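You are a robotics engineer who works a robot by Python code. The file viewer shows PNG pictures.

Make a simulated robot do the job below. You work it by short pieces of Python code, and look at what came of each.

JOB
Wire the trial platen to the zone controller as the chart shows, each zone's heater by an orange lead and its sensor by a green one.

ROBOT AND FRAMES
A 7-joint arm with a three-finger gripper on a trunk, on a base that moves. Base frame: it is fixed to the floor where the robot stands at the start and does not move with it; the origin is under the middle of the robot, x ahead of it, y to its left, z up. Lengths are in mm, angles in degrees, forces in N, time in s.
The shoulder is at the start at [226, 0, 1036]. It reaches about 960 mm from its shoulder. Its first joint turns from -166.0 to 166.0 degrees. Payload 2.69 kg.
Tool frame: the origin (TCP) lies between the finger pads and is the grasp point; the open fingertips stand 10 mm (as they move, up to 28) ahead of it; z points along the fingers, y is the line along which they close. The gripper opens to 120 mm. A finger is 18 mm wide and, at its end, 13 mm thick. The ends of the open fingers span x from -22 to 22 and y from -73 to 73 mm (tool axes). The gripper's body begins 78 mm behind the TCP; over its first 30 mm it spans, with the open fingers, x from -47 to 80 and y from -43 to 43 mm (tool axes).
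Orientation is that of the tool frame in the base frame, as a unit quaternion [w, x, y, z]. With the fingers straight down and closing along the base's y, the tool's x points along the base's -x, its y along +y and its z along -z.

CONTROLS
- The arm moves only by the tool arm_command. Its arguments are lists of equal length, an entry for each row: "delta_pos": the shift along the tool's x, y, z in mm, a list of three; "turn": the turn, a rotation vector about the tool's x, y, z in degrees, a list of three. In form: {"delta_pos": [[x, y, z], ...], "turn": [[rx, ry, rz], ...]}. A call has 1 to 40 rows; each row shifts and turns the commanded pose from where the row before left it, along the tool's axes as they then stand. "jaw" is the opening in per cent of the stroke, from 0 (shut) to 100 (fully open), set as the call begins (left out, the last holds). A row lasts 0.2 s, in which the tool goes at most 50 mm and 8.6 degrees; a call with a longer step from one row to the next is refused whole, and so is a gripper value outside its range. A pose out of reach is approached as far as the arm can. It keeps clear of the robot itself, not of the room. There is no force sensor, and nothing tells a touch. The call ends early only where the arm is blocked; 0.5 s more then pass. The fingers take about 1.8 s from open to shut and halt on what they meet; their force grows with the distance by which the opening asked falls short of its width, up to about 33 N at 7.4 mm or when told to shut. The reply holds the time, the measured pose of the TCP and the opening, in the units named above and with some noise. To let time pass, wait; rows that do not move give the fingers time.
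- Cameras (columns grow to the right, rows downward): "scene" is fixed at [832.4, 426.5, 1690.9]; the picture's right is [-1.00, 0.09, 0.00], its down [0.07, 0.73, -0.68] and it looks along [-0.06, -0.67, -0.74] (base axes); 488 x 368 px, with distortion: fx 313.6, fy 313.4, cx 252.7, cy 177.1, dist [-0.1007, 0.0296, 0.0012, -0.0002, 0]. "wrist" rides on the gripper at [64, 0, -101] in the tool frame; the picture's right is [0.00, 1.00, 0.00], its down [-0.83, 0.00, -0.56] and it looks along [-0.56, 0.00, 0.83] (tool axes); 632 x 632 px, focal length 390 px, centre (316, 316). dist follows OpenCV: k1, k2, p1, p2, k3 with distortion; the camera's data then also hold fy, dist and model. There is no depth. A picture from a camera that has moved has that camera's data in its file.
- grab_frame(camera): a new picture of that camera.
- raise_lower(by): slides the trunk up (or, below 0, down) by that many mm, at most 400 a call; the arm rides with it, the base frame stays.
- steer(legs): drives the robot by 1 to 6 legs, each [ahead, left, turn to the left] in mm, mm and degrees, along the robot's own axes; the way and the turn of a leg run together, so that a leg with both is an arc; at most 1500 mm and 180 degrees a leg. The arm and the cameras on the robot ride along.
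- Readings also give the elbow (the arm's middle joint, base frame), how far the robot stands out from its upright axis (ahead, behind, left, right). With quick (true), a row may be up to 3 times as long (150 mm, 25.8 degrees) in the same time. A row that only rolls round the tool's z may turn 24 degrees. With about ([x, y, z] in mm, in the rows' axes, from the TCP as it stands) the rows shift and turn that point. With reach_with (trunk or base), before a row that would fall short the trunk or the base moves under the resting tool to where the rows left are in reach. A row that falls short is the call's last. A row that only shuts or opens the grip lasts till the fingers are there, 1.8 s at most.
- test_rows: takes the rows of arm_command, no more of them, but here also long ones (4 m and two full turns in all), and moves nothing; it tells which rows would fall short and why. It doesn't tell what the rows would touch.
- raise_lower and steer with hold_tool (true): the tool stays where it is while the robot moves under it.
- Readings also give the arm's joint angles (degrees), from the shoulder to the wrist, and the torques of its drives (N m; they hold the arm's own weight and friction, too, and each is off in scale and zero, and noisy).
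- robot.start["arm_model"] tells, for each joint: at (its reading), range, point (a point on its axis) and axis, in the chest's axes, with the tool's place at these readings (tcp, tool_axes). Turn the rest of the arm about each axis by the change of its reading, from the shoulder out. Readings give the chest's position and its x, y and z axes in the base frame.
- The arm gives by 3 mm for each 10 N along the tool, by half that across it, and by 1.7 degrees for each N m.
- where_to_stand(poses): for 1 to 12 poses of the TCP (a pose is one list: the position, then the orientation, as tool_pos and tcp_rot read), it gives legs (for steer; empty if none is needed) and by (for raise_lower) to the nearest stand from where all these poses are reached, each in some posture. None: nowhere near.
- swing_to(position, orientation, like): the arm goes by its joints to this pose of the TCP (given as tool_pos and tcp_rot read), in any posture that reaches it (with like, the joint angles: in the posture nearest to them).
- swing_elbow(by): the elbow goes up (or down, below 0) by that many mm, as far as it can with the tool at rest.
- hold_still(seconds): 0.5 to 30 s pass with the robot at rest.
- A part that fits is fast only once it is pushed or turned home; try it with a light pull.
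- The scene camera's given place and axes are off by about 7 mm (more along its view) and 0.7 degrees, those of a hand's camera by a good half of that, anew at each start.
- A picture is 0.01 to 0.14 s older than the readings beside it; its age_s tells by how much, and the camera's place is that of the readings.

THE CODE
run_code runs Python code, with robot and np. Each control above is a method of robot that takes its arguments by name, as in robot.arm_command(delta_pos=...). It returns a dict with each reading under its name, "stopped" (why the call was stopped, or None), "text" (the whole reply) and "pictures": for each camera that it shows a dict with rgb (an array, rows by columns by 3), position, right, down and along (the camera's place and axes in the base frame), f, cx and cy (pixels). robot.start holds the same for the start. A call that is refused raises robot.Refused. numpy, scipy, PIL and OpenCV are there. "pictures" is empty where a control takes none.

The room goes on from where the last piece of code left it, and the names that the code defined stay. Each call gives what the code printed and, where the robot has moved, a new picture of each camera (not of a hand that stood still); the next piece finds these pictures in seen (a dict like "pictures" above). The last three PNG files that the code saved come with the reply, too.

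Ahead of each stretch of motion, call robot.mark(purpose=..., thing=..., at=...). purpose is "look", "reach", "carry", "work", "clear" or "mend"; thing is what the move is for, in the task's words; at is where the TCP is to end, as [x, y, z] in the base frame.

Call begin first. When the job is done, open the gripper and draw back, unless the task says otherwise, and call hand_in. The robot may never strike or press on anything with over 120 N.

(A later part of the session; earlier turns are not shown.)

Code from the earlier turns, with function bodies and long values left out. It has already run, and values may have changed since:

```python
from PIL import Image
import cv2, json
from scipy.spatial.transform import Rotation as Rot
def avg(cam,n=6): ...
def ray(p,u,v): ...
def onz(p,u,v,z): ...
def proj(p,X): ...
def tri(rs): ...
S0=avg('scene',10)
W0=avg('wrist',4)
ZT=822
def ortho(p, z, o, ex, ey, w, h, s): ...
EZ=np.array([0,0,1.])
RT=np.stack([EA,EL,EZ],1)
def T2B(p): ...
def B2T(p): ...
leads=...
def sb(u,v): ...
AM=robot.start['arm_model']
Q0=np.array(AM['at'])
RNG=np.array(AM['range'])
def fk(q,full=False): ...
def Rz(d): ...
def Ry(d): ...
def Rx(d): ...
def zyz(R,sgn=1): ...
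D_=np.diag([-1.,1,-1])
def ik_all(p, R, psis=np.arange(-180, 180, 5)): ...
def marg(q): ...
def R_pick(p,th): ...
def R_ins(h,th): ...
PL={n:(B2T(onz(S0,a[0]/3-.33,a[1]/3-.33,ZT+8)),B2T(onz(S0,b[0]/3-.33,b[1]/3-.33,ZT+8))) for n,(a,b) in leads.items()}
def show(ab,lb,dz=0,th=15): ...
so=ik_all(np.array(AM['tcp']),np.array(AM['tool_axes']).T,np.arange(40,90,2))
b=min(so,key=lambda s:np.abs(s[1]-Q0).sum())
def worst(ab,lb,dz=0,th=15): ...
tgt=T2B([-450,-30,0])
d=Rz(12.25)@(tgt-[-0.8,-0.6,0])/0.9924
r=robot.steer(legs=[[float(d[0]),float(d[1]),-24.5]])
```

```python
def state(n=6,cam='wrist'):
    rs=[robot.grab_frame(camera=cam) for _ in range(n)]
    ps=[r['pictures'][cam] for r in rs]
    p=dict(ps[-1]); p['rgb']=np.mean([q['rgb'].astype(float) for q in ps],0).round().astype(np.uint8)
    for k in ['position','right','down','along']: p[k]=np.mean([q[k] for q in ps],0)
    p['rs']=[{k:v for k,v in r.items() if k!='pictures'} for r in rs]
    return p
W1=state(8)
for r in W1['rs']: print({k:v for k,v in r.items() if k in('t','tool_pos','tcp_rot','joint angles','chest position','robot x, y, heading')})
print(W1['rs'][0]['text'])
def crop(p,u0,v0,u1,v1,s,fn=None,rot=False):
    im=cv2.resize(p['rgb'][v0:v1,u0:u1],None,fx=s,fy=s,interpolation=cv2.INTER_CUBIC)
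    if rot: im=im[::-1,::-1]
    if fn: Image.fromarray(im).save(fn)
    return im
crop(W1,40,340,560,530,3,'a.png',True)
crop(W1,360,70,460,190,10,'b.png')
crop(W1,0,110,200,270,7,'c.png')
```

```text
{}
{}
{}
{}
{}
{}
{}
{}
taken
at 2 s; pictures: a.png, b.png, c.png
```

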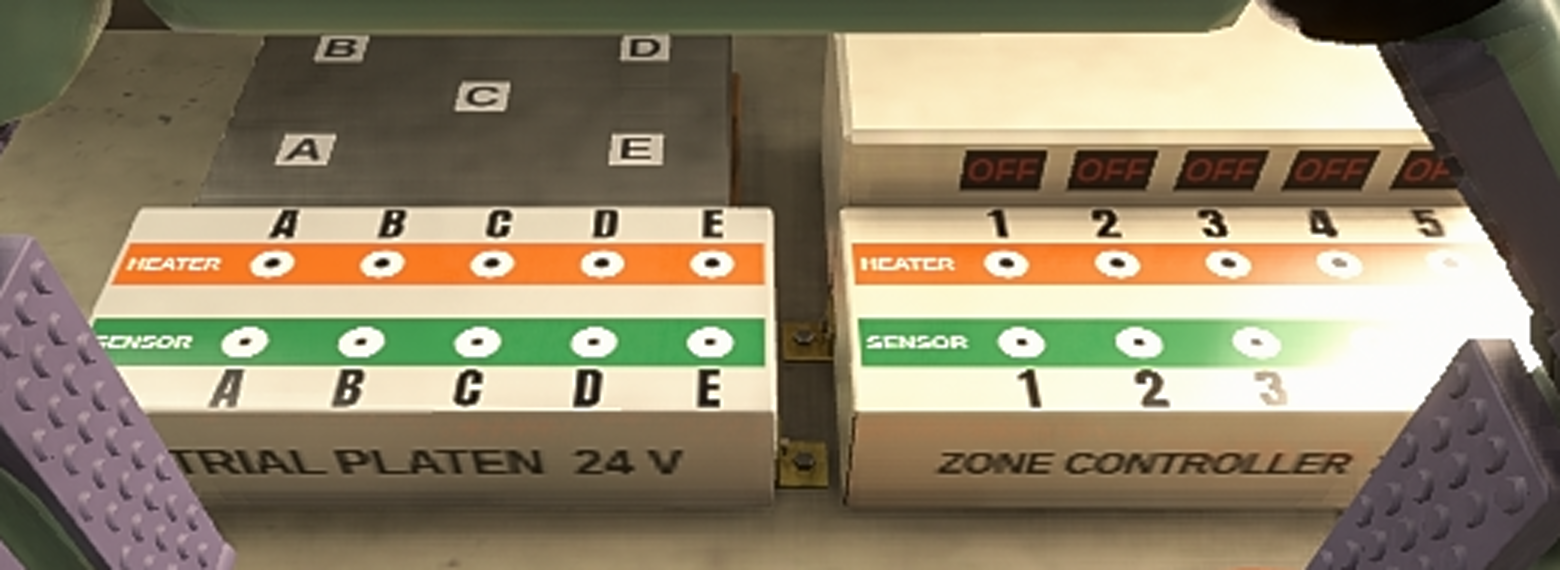

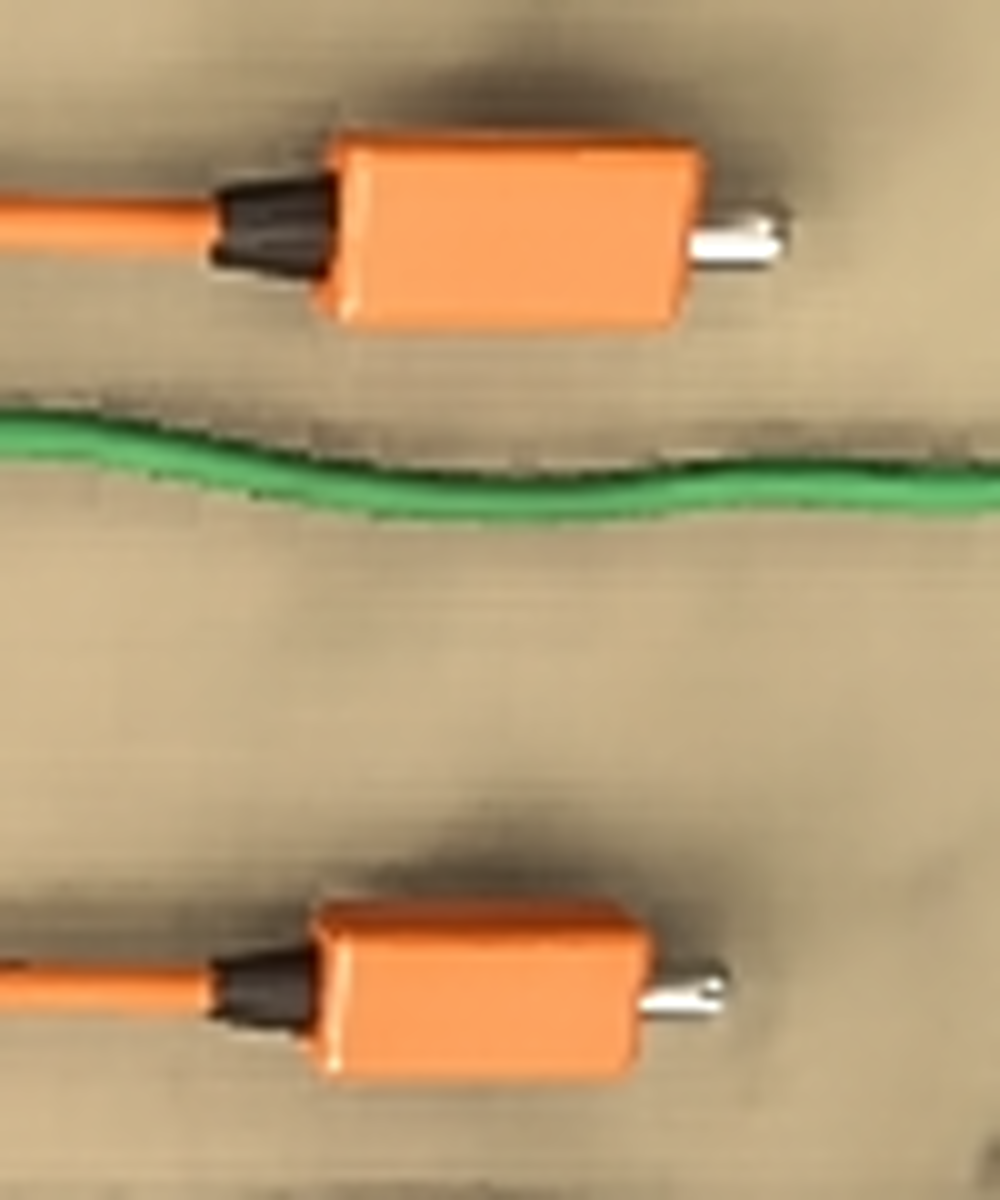

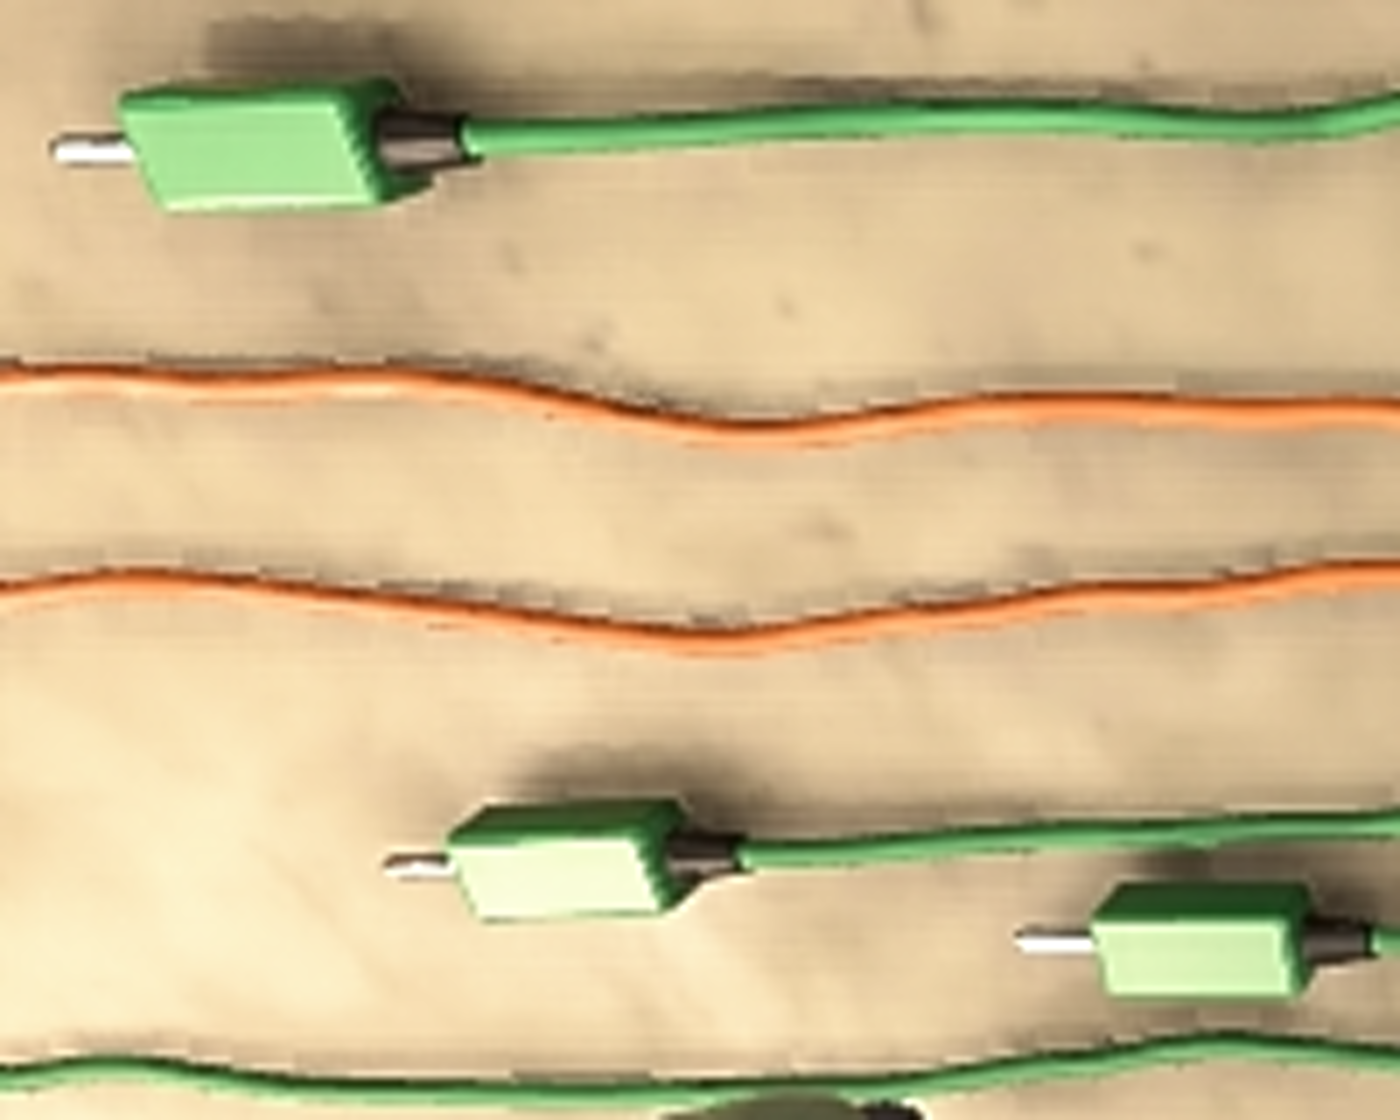

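```python
ps=[robot.grab_frame(camera='wrist')['pictures']['wrist'] for _ in range(8)]
np.set_printoptions(precision=4)
for p in ps: print(p['position'],p['along'],p['right'],p['f'])
np.set_printoptions(precision=1)
def cb(u,v): return (360+(u+.5)/10-.5,70+(v+.5)/10-.5)
for z in (836,):
    for n,uv in dict(t_rear_a=(345,140),t_front_a=(708,145),t_rear_b=(335,328),t_front_b=(682,328)).items(): print(n,B2T(onz(W1,*cb(*uv),z)))
for n,uv in dict(tip=(790,237),pin_a=(740,205),pin_b=(740,268),rel=(213,228),rel_a=(330,175),rel_b=(325,280),cab_a=(150,200),cab_b=(150,255)).items(): print(n,B2T(onz(W1,*cb(*uv),829)))
def ca(u,v): return (40+(1560-u-.5)/3-.5,340+(570-v-.5)/3-.5)
hs=dict(oA=(272,263),oB=(382,263),oC=(492,263),oD=(602,263),oE=(712,263),o1=(1006,263),o2=(1117,263),o3=(1228,263),o4=(1339,263),o5=(1449,263),gA=(245,342),gB=(361,342),gC=(477,342),gD=(594,342),gE=(710,342),g1=(1021,342),g2=(1139,342),g3=(1256,342))
for n,uv in hs.items(): print(n,B2T(onz(W1,*ca(*uv),872)))
for n,uv in dict(oA=(701,1071),oB=(737,1014),oC=(773,961),oD=(807,909),gA=(778,1092),gB=(813,1034),gC=(847,979),o5=(1015,596)).items():
    X,e=tri([ray(S0,*sb(*uv)),ray(W1,*ca(*hs[n]))]);print(n,B2T(X),e)
```

```text
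[ 535.5 -336.5 1208. ] [ 0.5053 -0.2294 -0.8319] [ 0.4131  0.9107 -0.0001] 389.8
[ 535.5 -336.5 1208. ] [ 0.5053 -0.2294 -0.8319] [ 0.4131  0.9107 -0.0001] 389.8
[ 535.5 -336.5 1208. ] [ 0.5053 -0.2294 -0.8319] [ 0.4131  0.9107 -0.0001] 389.8
[ 535.5 -336.5 1208. ] [ 0.5053 -0.2294 -0.8319] [ 0.4131  0.9107 -0.0001] 389.8
[ 535.5 -336.5 1208. ] [ 0.5053 -0.2294 -0.8319] [ 0.4131  0.9107 -0.0001] 389.8
[ 535.5 -336.5 1208. ] [ 0.5053 -0.2294 -0.8319] [ 0.4131  0.9107 -0.0001] 389.8
[ 535.5 -336.5 1208. ] [ 0.5053 -0.2294 -0.8319] [ 0.4131  0.9107 -0.0001] 389.8
[ 535.5 -336.5 1208. ] [ 0.5053 -0.2294 -0.8319] [ 0.4131  0.9107 -0.0001] 389.8
t_rear_a [ 37.8 102.9 836. ]
t_front_a [ 38.1 132.8 836. ]
t_rear_b [ 51.4 103.6 836. ]
t_front_b [ 51.3 132.8 836. ]
tip [ 45.1 142.6 829. ]
pin_a [ 42.8 138.  829. ]
pin_b [ 47.4 138.8 829. ]
rel [ 44.6  93.7 829. ]
rel_a [ 40.7 103.2 829. ]
rel_b [ 48.4 103.6 829. ]
cab_a [ 42.5  88.2 829. ]
cab_b [ 46.6  88.6 829. ]
oA [442.2 241.1 872. ]
oB [442.3 192.7 872. ]
oC [442.4 144.3 872. ]
oD [442.5  95.9 872. ]
oE [442.6  47.5 872. ]
o1 [442.8 -81.9 872. ]
o2 [ 442.9 -130.7  872. ]
o3 [ 443.  -179.6  872. ]
o4 [ 443.1 -228.4  872. ]
o5 [ 443.2 -276.8  872. ]
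gA [391.9 241.3 872. ]
gB [392. 193. 872.]
gC [392.1 144.8 872. ]
gD [392.2  96.1 872. ]
gE [392.3  47.8 872. ]
g1 [392.5 -81.6 872. ]
g2 [ 392.6 -130.7  872. ]
g3 [ 392.7 -179.4  872. ]
oA [434.6 236.4 879.9] [1.6, 1.6]
oB [434.7 188.7 880.6] [2.1, 2.1]
oC [433.8 141.1 881.3] [2.1, 2.1]
oD [432.8  93.4 882.8] [2.7, 2.7]
gA [384.6 236.4 880.3] [1.3, 1.3]
gB [384.3 188.8 881.2] [1.7, 1.7]
gC [383.4 141.2 882.4] [2.1, 2.1]
o5 [ 431.8 -269.4  885.9] [4.6, 4.6]
at 2 s; pictures: none, as the robot has not moved
```

```python
np.set_printoptions(precision=2)
LOG=[]
for i in range(6):
    r=robot.hold_still(seconds=0.5);LOG.append(r)
    p=robot.grab_frame(camera='wrist')['pictures']['wrist']
    print(r['t'],r['tool_pos'],r['tcp_rot'],r['gripper_width'],r['joint angles'],r['joint torques'],r['chest position'],'|',p['position'],p['along'].tolist(),p['right'].tolist())
print(robot.test_rows(delta_pos=[[0,0,0]],turn=[[0,0,0]]))
```

```text
2.9 [592.9, -363.1, 1106.8] [0.001, 0.213, 0.977, 0.0] 120.2 [-78.1, 111.0, 50.3, 116.4, 50.8, 112.0, 126.1] [-0.08, 10.81, -7.53, -4.34, -0.03, 0.19, -0.04] [194.3, -256.3, 1036.4] | [ 535.6 -336.7 1208. ] [0.5053, -0.2295, -0.8319] [0.4132, 0.9107, -0.0002]
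3.4 [592.9, -363.2, 1106.8] [0.001, 0.213, 0.977, 0.0] 120.2 [-78.1, 111.0, 50.3, 116.4, 50.8, 112.0, 126.1] [0.26, 10.72, -7.28, -4.26, -0.05, 0.2, -0.05] [194.3, -256.4, 1036.4] | [ 535.6 -336.7 1208. ] [0.5053, -0.2295, -0.8319] [0.4132, 0.9107, -0.0001]
3.9 [592.9, -363.2, 1106.8] [0.001, 0.213, 0.977, 0.0] 120.2 [-78.1, 111.0, 50.3, 116.4, 50.8, 112.0, 126.1] [0.31, 10.66, -7.51, -4.26, -0.02, 0.2, 0.0] [194.3, -256.4, 1036.4] | [ 535.6 -336.7 1208. ] [0.5053, -0.2295, -0.8319] [0.4132, 0.9107, -0.0002]
4.4 [592.9, -363.2, 1106.8] [0.001, 0.213, 0.977, 0.0] 120.2 [-78.1, 111.0, 50.3, 116.4, 50.8, 112.0, 126.1] [0.04, 10.77, -7.63, -4.27, 0.0, 0.18, -0.04] [194.3, -256.4, 1036.4] | [ 535.6 -336.7 1208. ] [0.5053, -0.2295, -0.8319] [0.4132, 0.9107, -0.0002]
4.9 [592.9, -363.2, 1106.8] [0.001, 0.213, 0.977, 0.0] 120.2 [-78.1, 111.0, 50.3, 116.4, 50.8, 112.0, 126.1] [0.12, 10.84, -7.59, -4.14, -0.06, 0.21, 0.01] [194.3, -256.4, 1036.4] | [ 535.6 -336.7 1208. ] [0.5053, -0.2294, -0.8319] [0.4132, 0.9107, -0.0001]
5.4 [592.9, -363.2, 1106.8] [0.001, 0.213, 0.977, 0.0] 120.2 [-78.1, 111.0, 50.3, 116.4, 50.8, 112.0, 126.1] [0.24, 11.0, -7.35, -4.11, 0.0, 0.17, -0.03] [194.3, -256.4, 1036.4] | [ 535.6 -336.7 1208. ] [0.5053, -0.2295, -0.8319] [0.4132, 0.9107, -0.0001]
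{'stopped': None, 'text': 'every row is in reach', 'every row is in reach': '', 'pictures': {}}
at 5 s; pictures: scene, wrist
```

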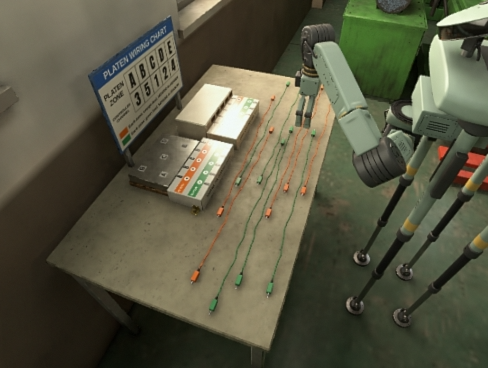

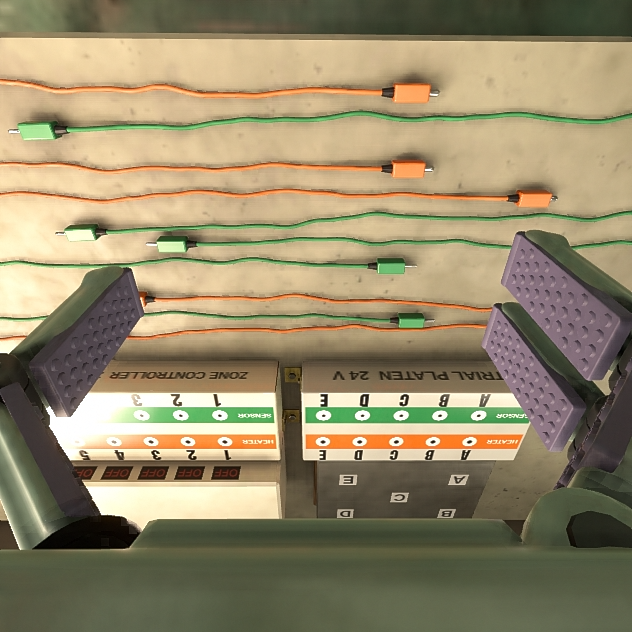

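```python
def q2R(q): return Rot.from_quat([q[1],q[2],q[3],q[0]]).as_matrix()
def meas(r): return B2T(r['tool_pos']), RT.T@q2R(r['tcp_rot'])   # table coordinates
def camT(p): return B2T(p['position']), RT.T@np.stack([p['right'],p['down'],p['along']],1)
def mount(p,r):
    P,R=meas(r);c,Rc=camT(p);return R.T@(c-P),R.T@Rc
print(mount(W1,LOG[-1]));print(mount(W0,robot.start));print(W0['position'])
crop(W1,0,240,170,440,7,'a.png');crop(W1,462,215,632,475,6,'b.png')
S1=state(6,'scene');crop(S1,270,10,370,140,9,'c.png')
```

```text
(array([  63.11,    0.43, -101.32]), array([[ 0.  , -0.83, -0.55],
       [ 1.  ,  0.  ,  0.  ],
       [ 0.  , -0.55,  0.83]]))
(array([  64.  ,    0.09, -104.5 ]), array([[ 0.01, -0.83, -0.56],
       [ 1.  ,  0.  ,  0.  ],
       [-0.  , -0.56,  0.83]]))
[ 469.9   69.4 1209.1]
at 5 s; pictures: a.png, b.png, c.png
```

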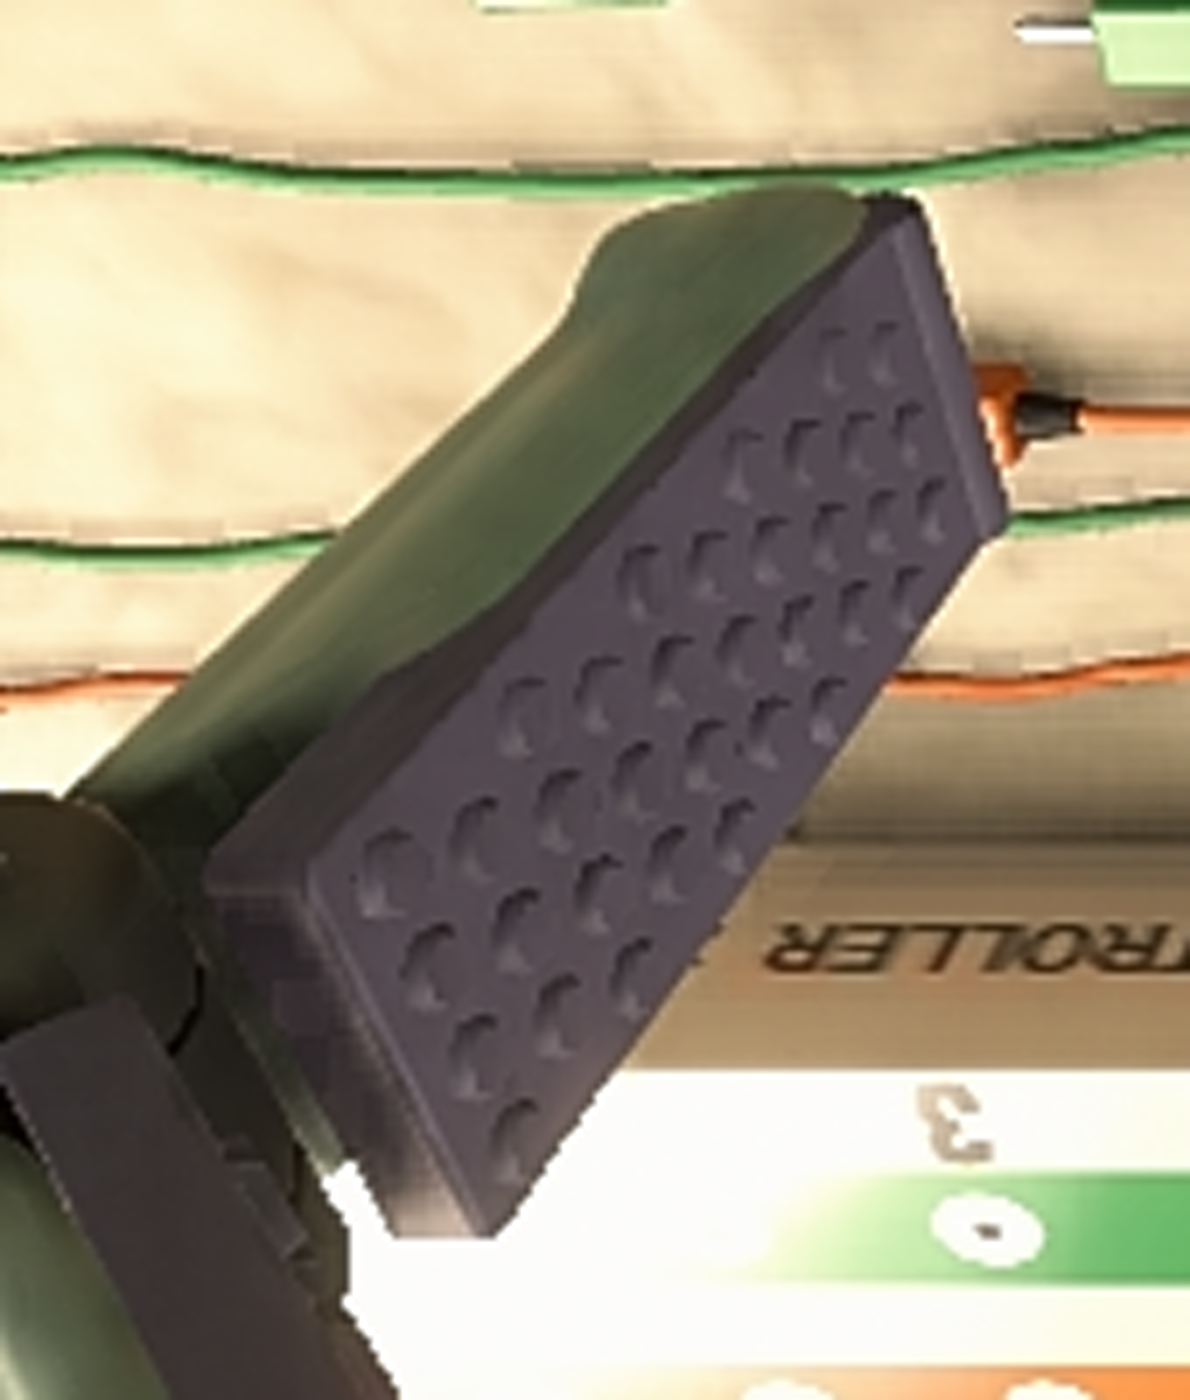

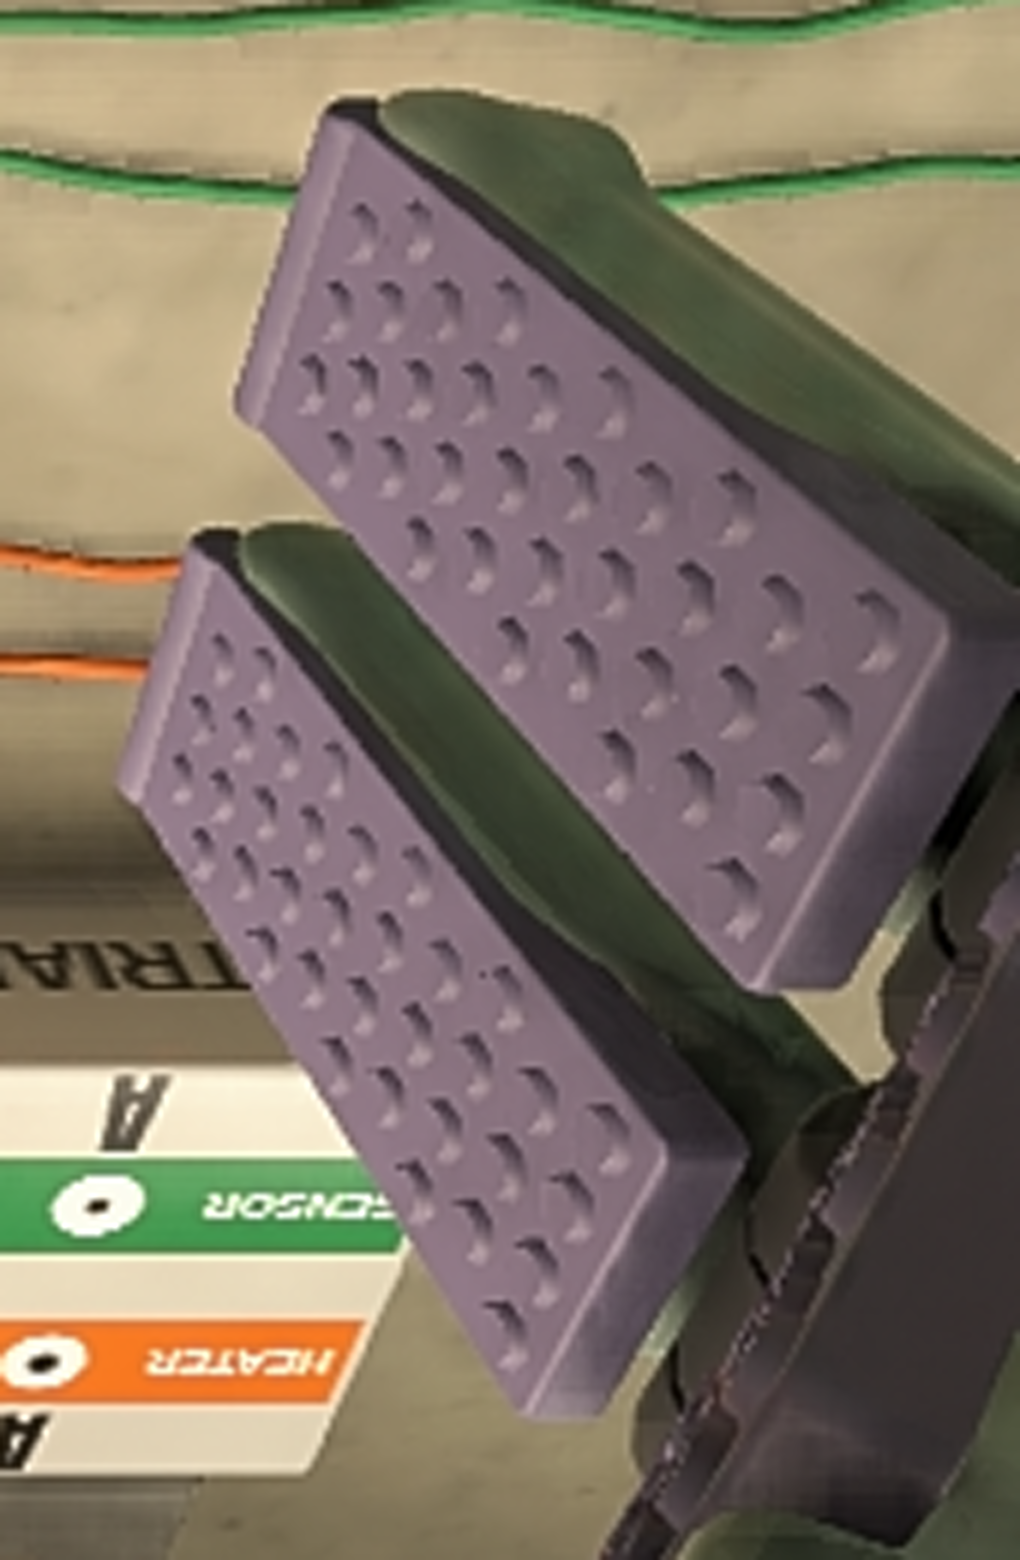

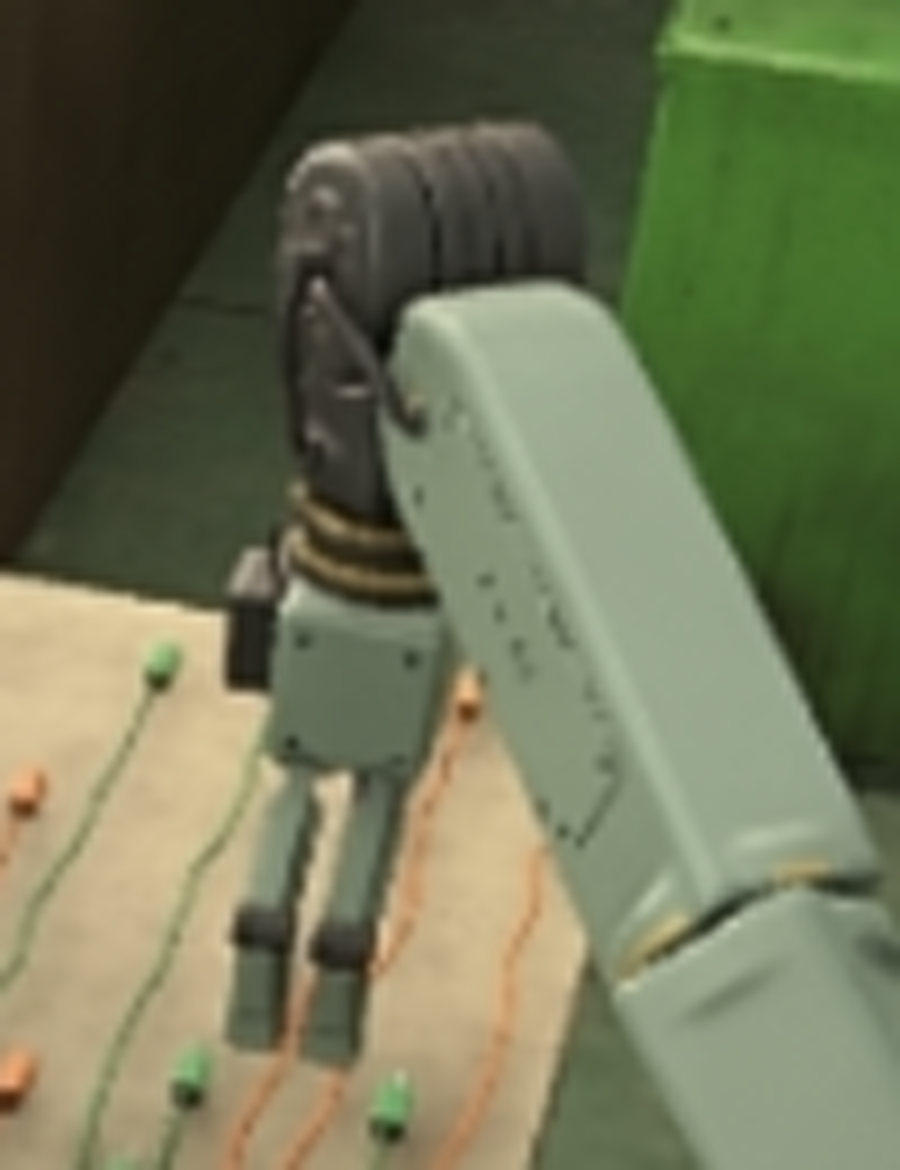

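```python
from scipy.optimize import least_squares
def cc(o,s): return lambda u,v:(o[0]+(u+.5)/s-.5,o[1]+(v+.5)/s-.5)
A_=cc((0,240),7);B_=cc((462,215),6)
obs=[A_(920,215),A_(1008,522),A_(312,872),A_(492,1236),B_(328,112),B_(235,412),B_(948,625),B_(755,990),B_(192,545),B_(117,790),B_(665,1152),B_(525,1418)]
RM0=Rot.from_matrix(mount(W1,LOG[-1])[1]).as_matrix(); np.set_printoptions(precision=4);print(RM0, mount(W0,robot.start)[1]);np.set_printoptions(precision=2)
F=389.8;CX=CY=315.5
def pj(Xc): Xc=np.atleast_2d(Xc);return np.stack([CX+F*Xc[:,0]/Xc[:,2],CY+F*Xc[:,1]/Xc[:,2]],1)
def padpts(x):
    zb,xm,wt,wb,dy=x[6:11];P=[]
    for xc,y in((0,-1),(xm,1),(-xm,1)):
        P+=[[xc+wt,y*(60.1+dy),10],[xc-wt,y*(60.1+dy),10],[xc+wb,y*60.1,zb],[xc-wb,y*60.1,zb]]
    return np.array(P)
def f(x):
    R=RM0@Rot.from_rotvec(np.radians(x[3:6])).as_matrix()
    return np.r_[(pj((padpts(x)-x[:3])@R)-obs).ravel(),x[3:6]/0.8,x[10]/1]
o=least_squares(f,[64,0,-101,0,0,0,-36,13,9,9,0]);print(o.x,o.fun)
```

```text
[[ 0.0034 -0.833  -0.5533]
 [ 1.      0.0032  0.0014]
 [ 0.0006 -0.5533  0.833 ]] [[ 0.0051 -0.8311 -0.5562]
 [ 1.      0.0037  0.0037]
 [-0.001  -0.5562  0.8311]]
[ 64.43  -1.88 -99.72  -0.02   0.39  -0.1  -34.81  12.66   8.42   8.23  -1.48] [ 0.06 -0.75  0.16  0.32 -0.11  0.08 -0.04  0.32 -0.05  0.33  0.05  0.11 -0.21 -0.15 -0.22 -0.44  0.3   0.3   0.45 -0.6   0.08  0.23 -0.13  0.21 -0.03  0.49
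 -0.12 -1.48]
at 5 s; pictures: none, as the robot has not moved
```

```python
from scipy.spatial.transform import Slerp
from scipy.interpolate import CubicSpline,PchipInterpolator
CM0=np.array([64,0,-101.]);a_=np.arctan2(.5555,.8315);RM0=np.array([[0,-np.cos(a_),-np.sin(a_)],[1,0,0],[0,-np.sin(a_),np.cos(a_)]])
def fkT(r):
    p,R=fk(np.array(r['joint angles']));C=np.array(r['chest axes']).T
    return B2T(np.array(r['chest position'])+C@p),Rot.from_matrix(RT.T@C@R).as_matrix()
def camtool(p):
    c,Rc=camT(p);R=Rot.from_matrix(Rc@RM0.T).as_matrix();return c-R@CM0,R
def rv(R): return np.degrees(Rot.from_matrix(R).as_rotvec())
def RV(v): return Rot.from_rotvec(np.radians(v)).as_matrix()
CMD=list(fkT(LOG[-1]))
def report(r,p=None):
    L=[('pos',meas(r)),('fk',fkT(r))]+([('cam',camtool(p))] if p else [])
    print('t',r['t'],'stop',r['stopped'],'w',r['gripper_width'],'cmd',CMD[0],'q',r['joint angles'],'chestz',r['chest position'][2])
    print('   '+' | '.join('%s %s %s'%(n,P-CMD[0],rv(R@CMD[1].T)) for n,(P,R) in L))
def rows(poses,start=None):
    P,R=start or CMD;dp=[];tn=[]
    for P2,R2 in poses:
        dp.append((R.T@(P2-P)).round(4).tolist());tn.append(rv(R.T@R2).round(4).tolist());P,R=P2,R2
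    return dp,tn
def bez(C,t):
    C=[np.array(c,float) for c in C]
    while len(C)>1: C=[a*(1-t)+b*t for a,b in zip(C,C[1:])]
    return C[0]
def sstep(t,a=0,b=1):
    t=np.clip((t-a)/(b-a),0,1);return t*t*(3-2*t)
def timed(fn,vmax=42,wmax=7.8,ramp=2.5,nmin=1):
    # fn(u)->(P,R); even pace with soft start and stop
    us=np.linspace(0,1,241);S=[fn(u) for u in us]
    c=np.r_[0,np.cumsum([max(np.linalg.norm(b[0]-a[0])/vmax,np.linalg.norm(rv(a[1].T@b[1]))/wmax,1e-6) for a,b in zip(S,S[1:])])]
    n=max(nmin,int(np.ceil(c[-1])))
    while True:
        k=np.arange(n)+.5;w=np.minimum(1,np.minimum(k,n-k)/ramp)
        if w.sum()/w.max()>=c[-1]: break
        n+=1
    return [fn(u) for u in np.interp(np.cumsum(w)/w.sum()*c[-1],c,us)]
def curve(ctrl,R1,ra=0,rb=1,start=None,**k):
    P0,R0=start or CMD;w=rv(R0.T@R1)
    return timed(lambda u:(bez([P0]+list(ctrl),u),R0@RV(w*(u if (ra,rb)==(0,1) else sstep(u,ra,rb)))),**k)
def test(poses):
    dp,tn=rows(poses);return robot.test_rows(delta_pos=dp[:40],turn=tn[:40])['text']
HIST=[]
def run(poses,jaw=None,pic=True,quiet=False):
    global CMD,LAST,W
    for i in range(0,len(poses),40):
        ch=poses[i:i+40];dp,tn=rows(ch);k={} if jaw is None else {'jaw':jaw}
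        r=robot.arm_command(delta_pos=dp,turn=tn,**k);CMD=[np.array(ch[-1][0],float),ch[-1][1]];LAST=r
        if r['stopped']: print('STOPPED',r['text']);break
    W=None
    if pic:
        W=state(3);W.pop('rs');W['r']={k:v for k,v in r.items() if k!='pictures'};W['cmd']=list(CMD)
    HIST.append(({k:v for k,v in r.items() if k!='pictures'},list(CMD),W))
    if not quiet: report(r,W)
    return r
def mark(purpose,thing,P): robot.mark(purpose=purpose,thing=thing,at=T2B(P).round(1).tolist())
report(LOG[-1],W1)
THETA=12
Rg=R_pick([0,1,0],THETA);Pg=np.array([286,299-12,822+34+65.])
path=curve([(CMD[0]+Pg)/2+[0,0,60],Pg],Rg);print(len(path),test(path))
```

```text
t 5.4 stop None w 120.2 cmd [  83.68   38.37 1106.65] q [-78.1, 111.0, 50.3, 116.4, 50.8, 112.0, 126.1] chestz 1036.4
   pos [-1.29  0.05  0.15] [ 0.03 -0.1  -0.05] | fk [0. 0. 0.] [0. 0. 0.] | cam [-0.67  0.64  0.31] [-0.    0.05  0.15]
15 every row is in reach
at 5 s; pictures: scene, wrist
```

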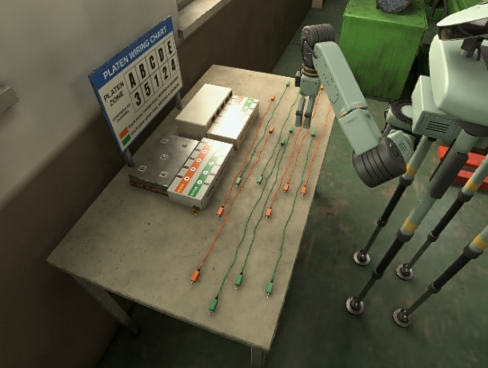

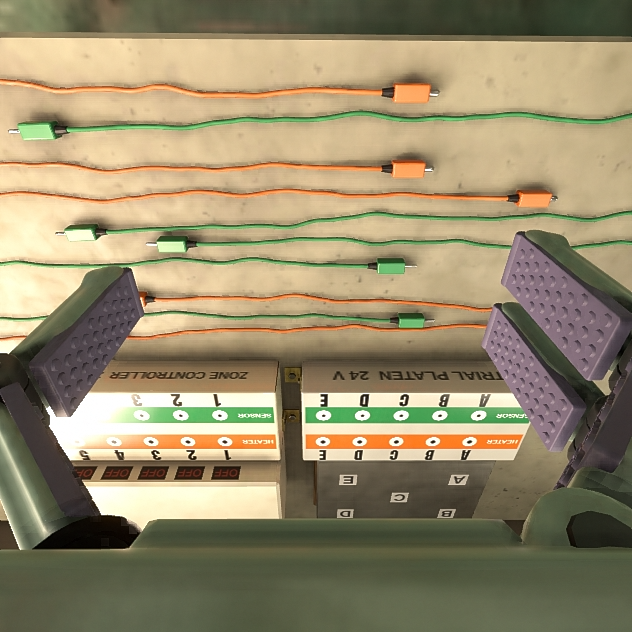

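```python
mark('reach','orange lead',Pg)
run(path,jaw=22)
WA=W
crop(W,196,120,436,360,5,'a.png')
```

```text
t 8.9 stop None w 26.6 cmd [286. 287. 921.] q [-70.2, 105.9, 91.1, 82.9, 85.9, 93.4, 77.7] chestz 1037.0
   pos [-0.54 -0.42 -2.  ] [ 0.07 -0.11 -0.14] | fk [-1.17 -0.65 -0.97] [ 0.06 -0.11 -0.01] | cam [-2.46 -0.93  0.24] [ 0.09 -0.19  0.25]
at 9 s; pictures: scene, wrist, a.png
```

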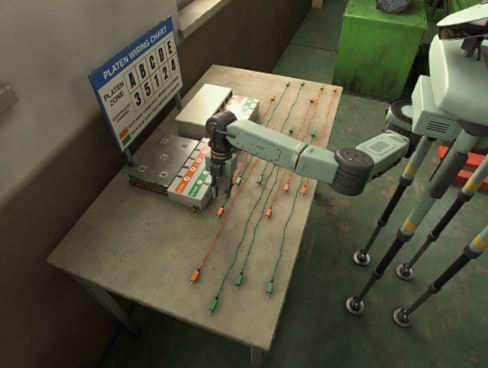

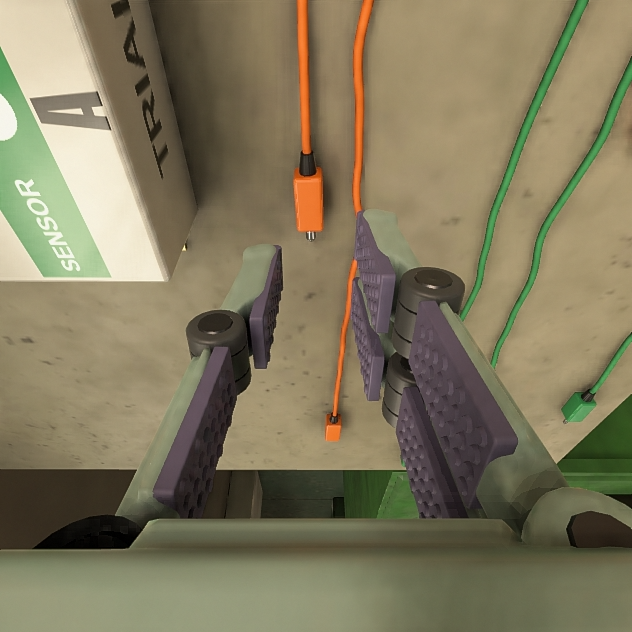

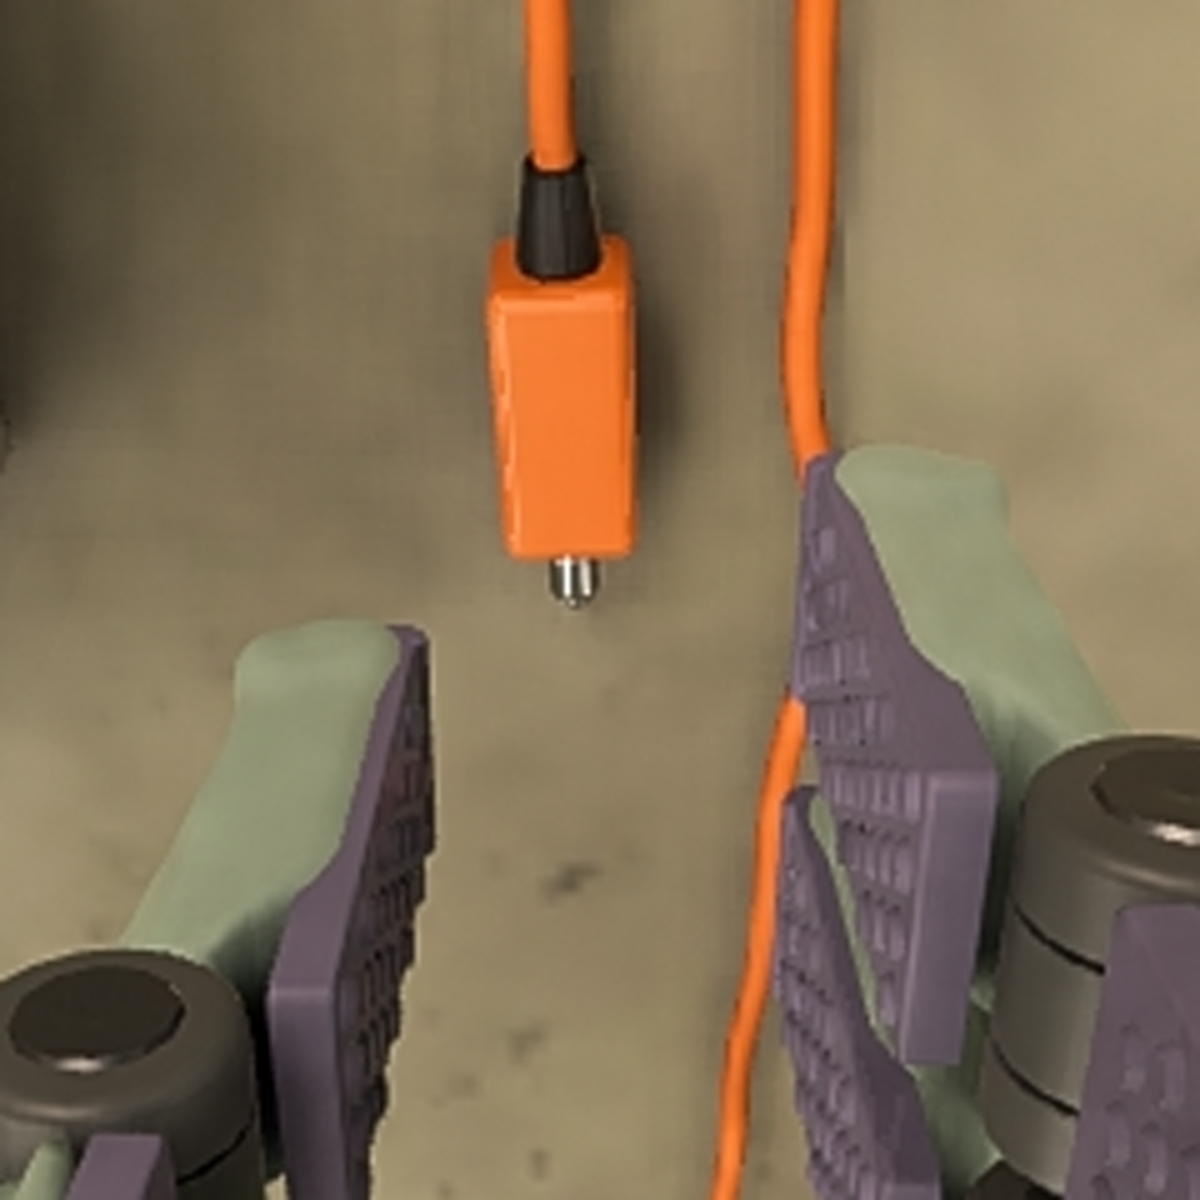

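```python
CM=np.array([64.4,-1.9,-99.7]);RM=RM0@RV([-0.02,0.39,-0.1])
def tool_est(Wv):
    r=Wv['r'];L=[meas(r),fkT(r),camtool(Wv)];w=np.array([.3,.4,.3])
    return sum(a*l[0] for a,l in zip(w,L)),Rot.from_matrix([l[1] for l in L]).mean(w).as_matrix()
W0['r']=robot.start;W1['r']=LOG[-1]
def cam_of(T,cm=None,rm=None):
    cm=CM if cm is None else cm;rm=RM if rm is None else rm
    return T[0]+T[1]@cm,T[1]@rm
def P2(c,X): return pj((np.atleast_2d(X)-c[0])@c[1])
def RY(c,u,v):
    d=c[1]@np.array([(u-CX)/F,(v-CY)/F,1]);return c[0],d/np.linalg.norm(d)
def ONZ(c,u,v,z):
    o,d=RY(c,u,v);return o+d*(z-o[2])/d[2]
def rect(img,c,a0,a1,l0,l1,z,s):
    # top view: up=+a, left=+l
    aa,ll=np.meshgrid(a1-np.arange(int((a1-a0)*s))/s,l1-np.arange(int((l1-l0)*s))/s,indexing='ij')
    X=np.stack([aa.ravel(),ll.ravel(),np.full(aa.size,z)],1);Xc=(X-c[0])@c[1];uv=pj(Xc);uv[Xc[:,2]<1]=-9
    uv=uv.astype(np.float32).reshape(*aa.shape,2)
    return cv2.remap(img,uv[...,0],uv[...,1],cv2.INTER_CUBIC)
V=[W0,W1,WA];Ts=[tool_est(v) for v in V]
ims=[rect(v['rgb'],cam_of(T),100,500,100,680,822,1.2) for v,T in zip(V,Ts)]
Image.fromarray(np.vstack([np.hstack(ims[:2]),np.hstack([ims[2],(ims[0]//2+ims[2]//2)])])).save('a.png')
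crop(W0,60,380,360,520,5,'b.png');crop(WA,0,0,320,320,4,'c.png')
```

```text
at 9 s; pictures: a.png, b.png, c.png
```

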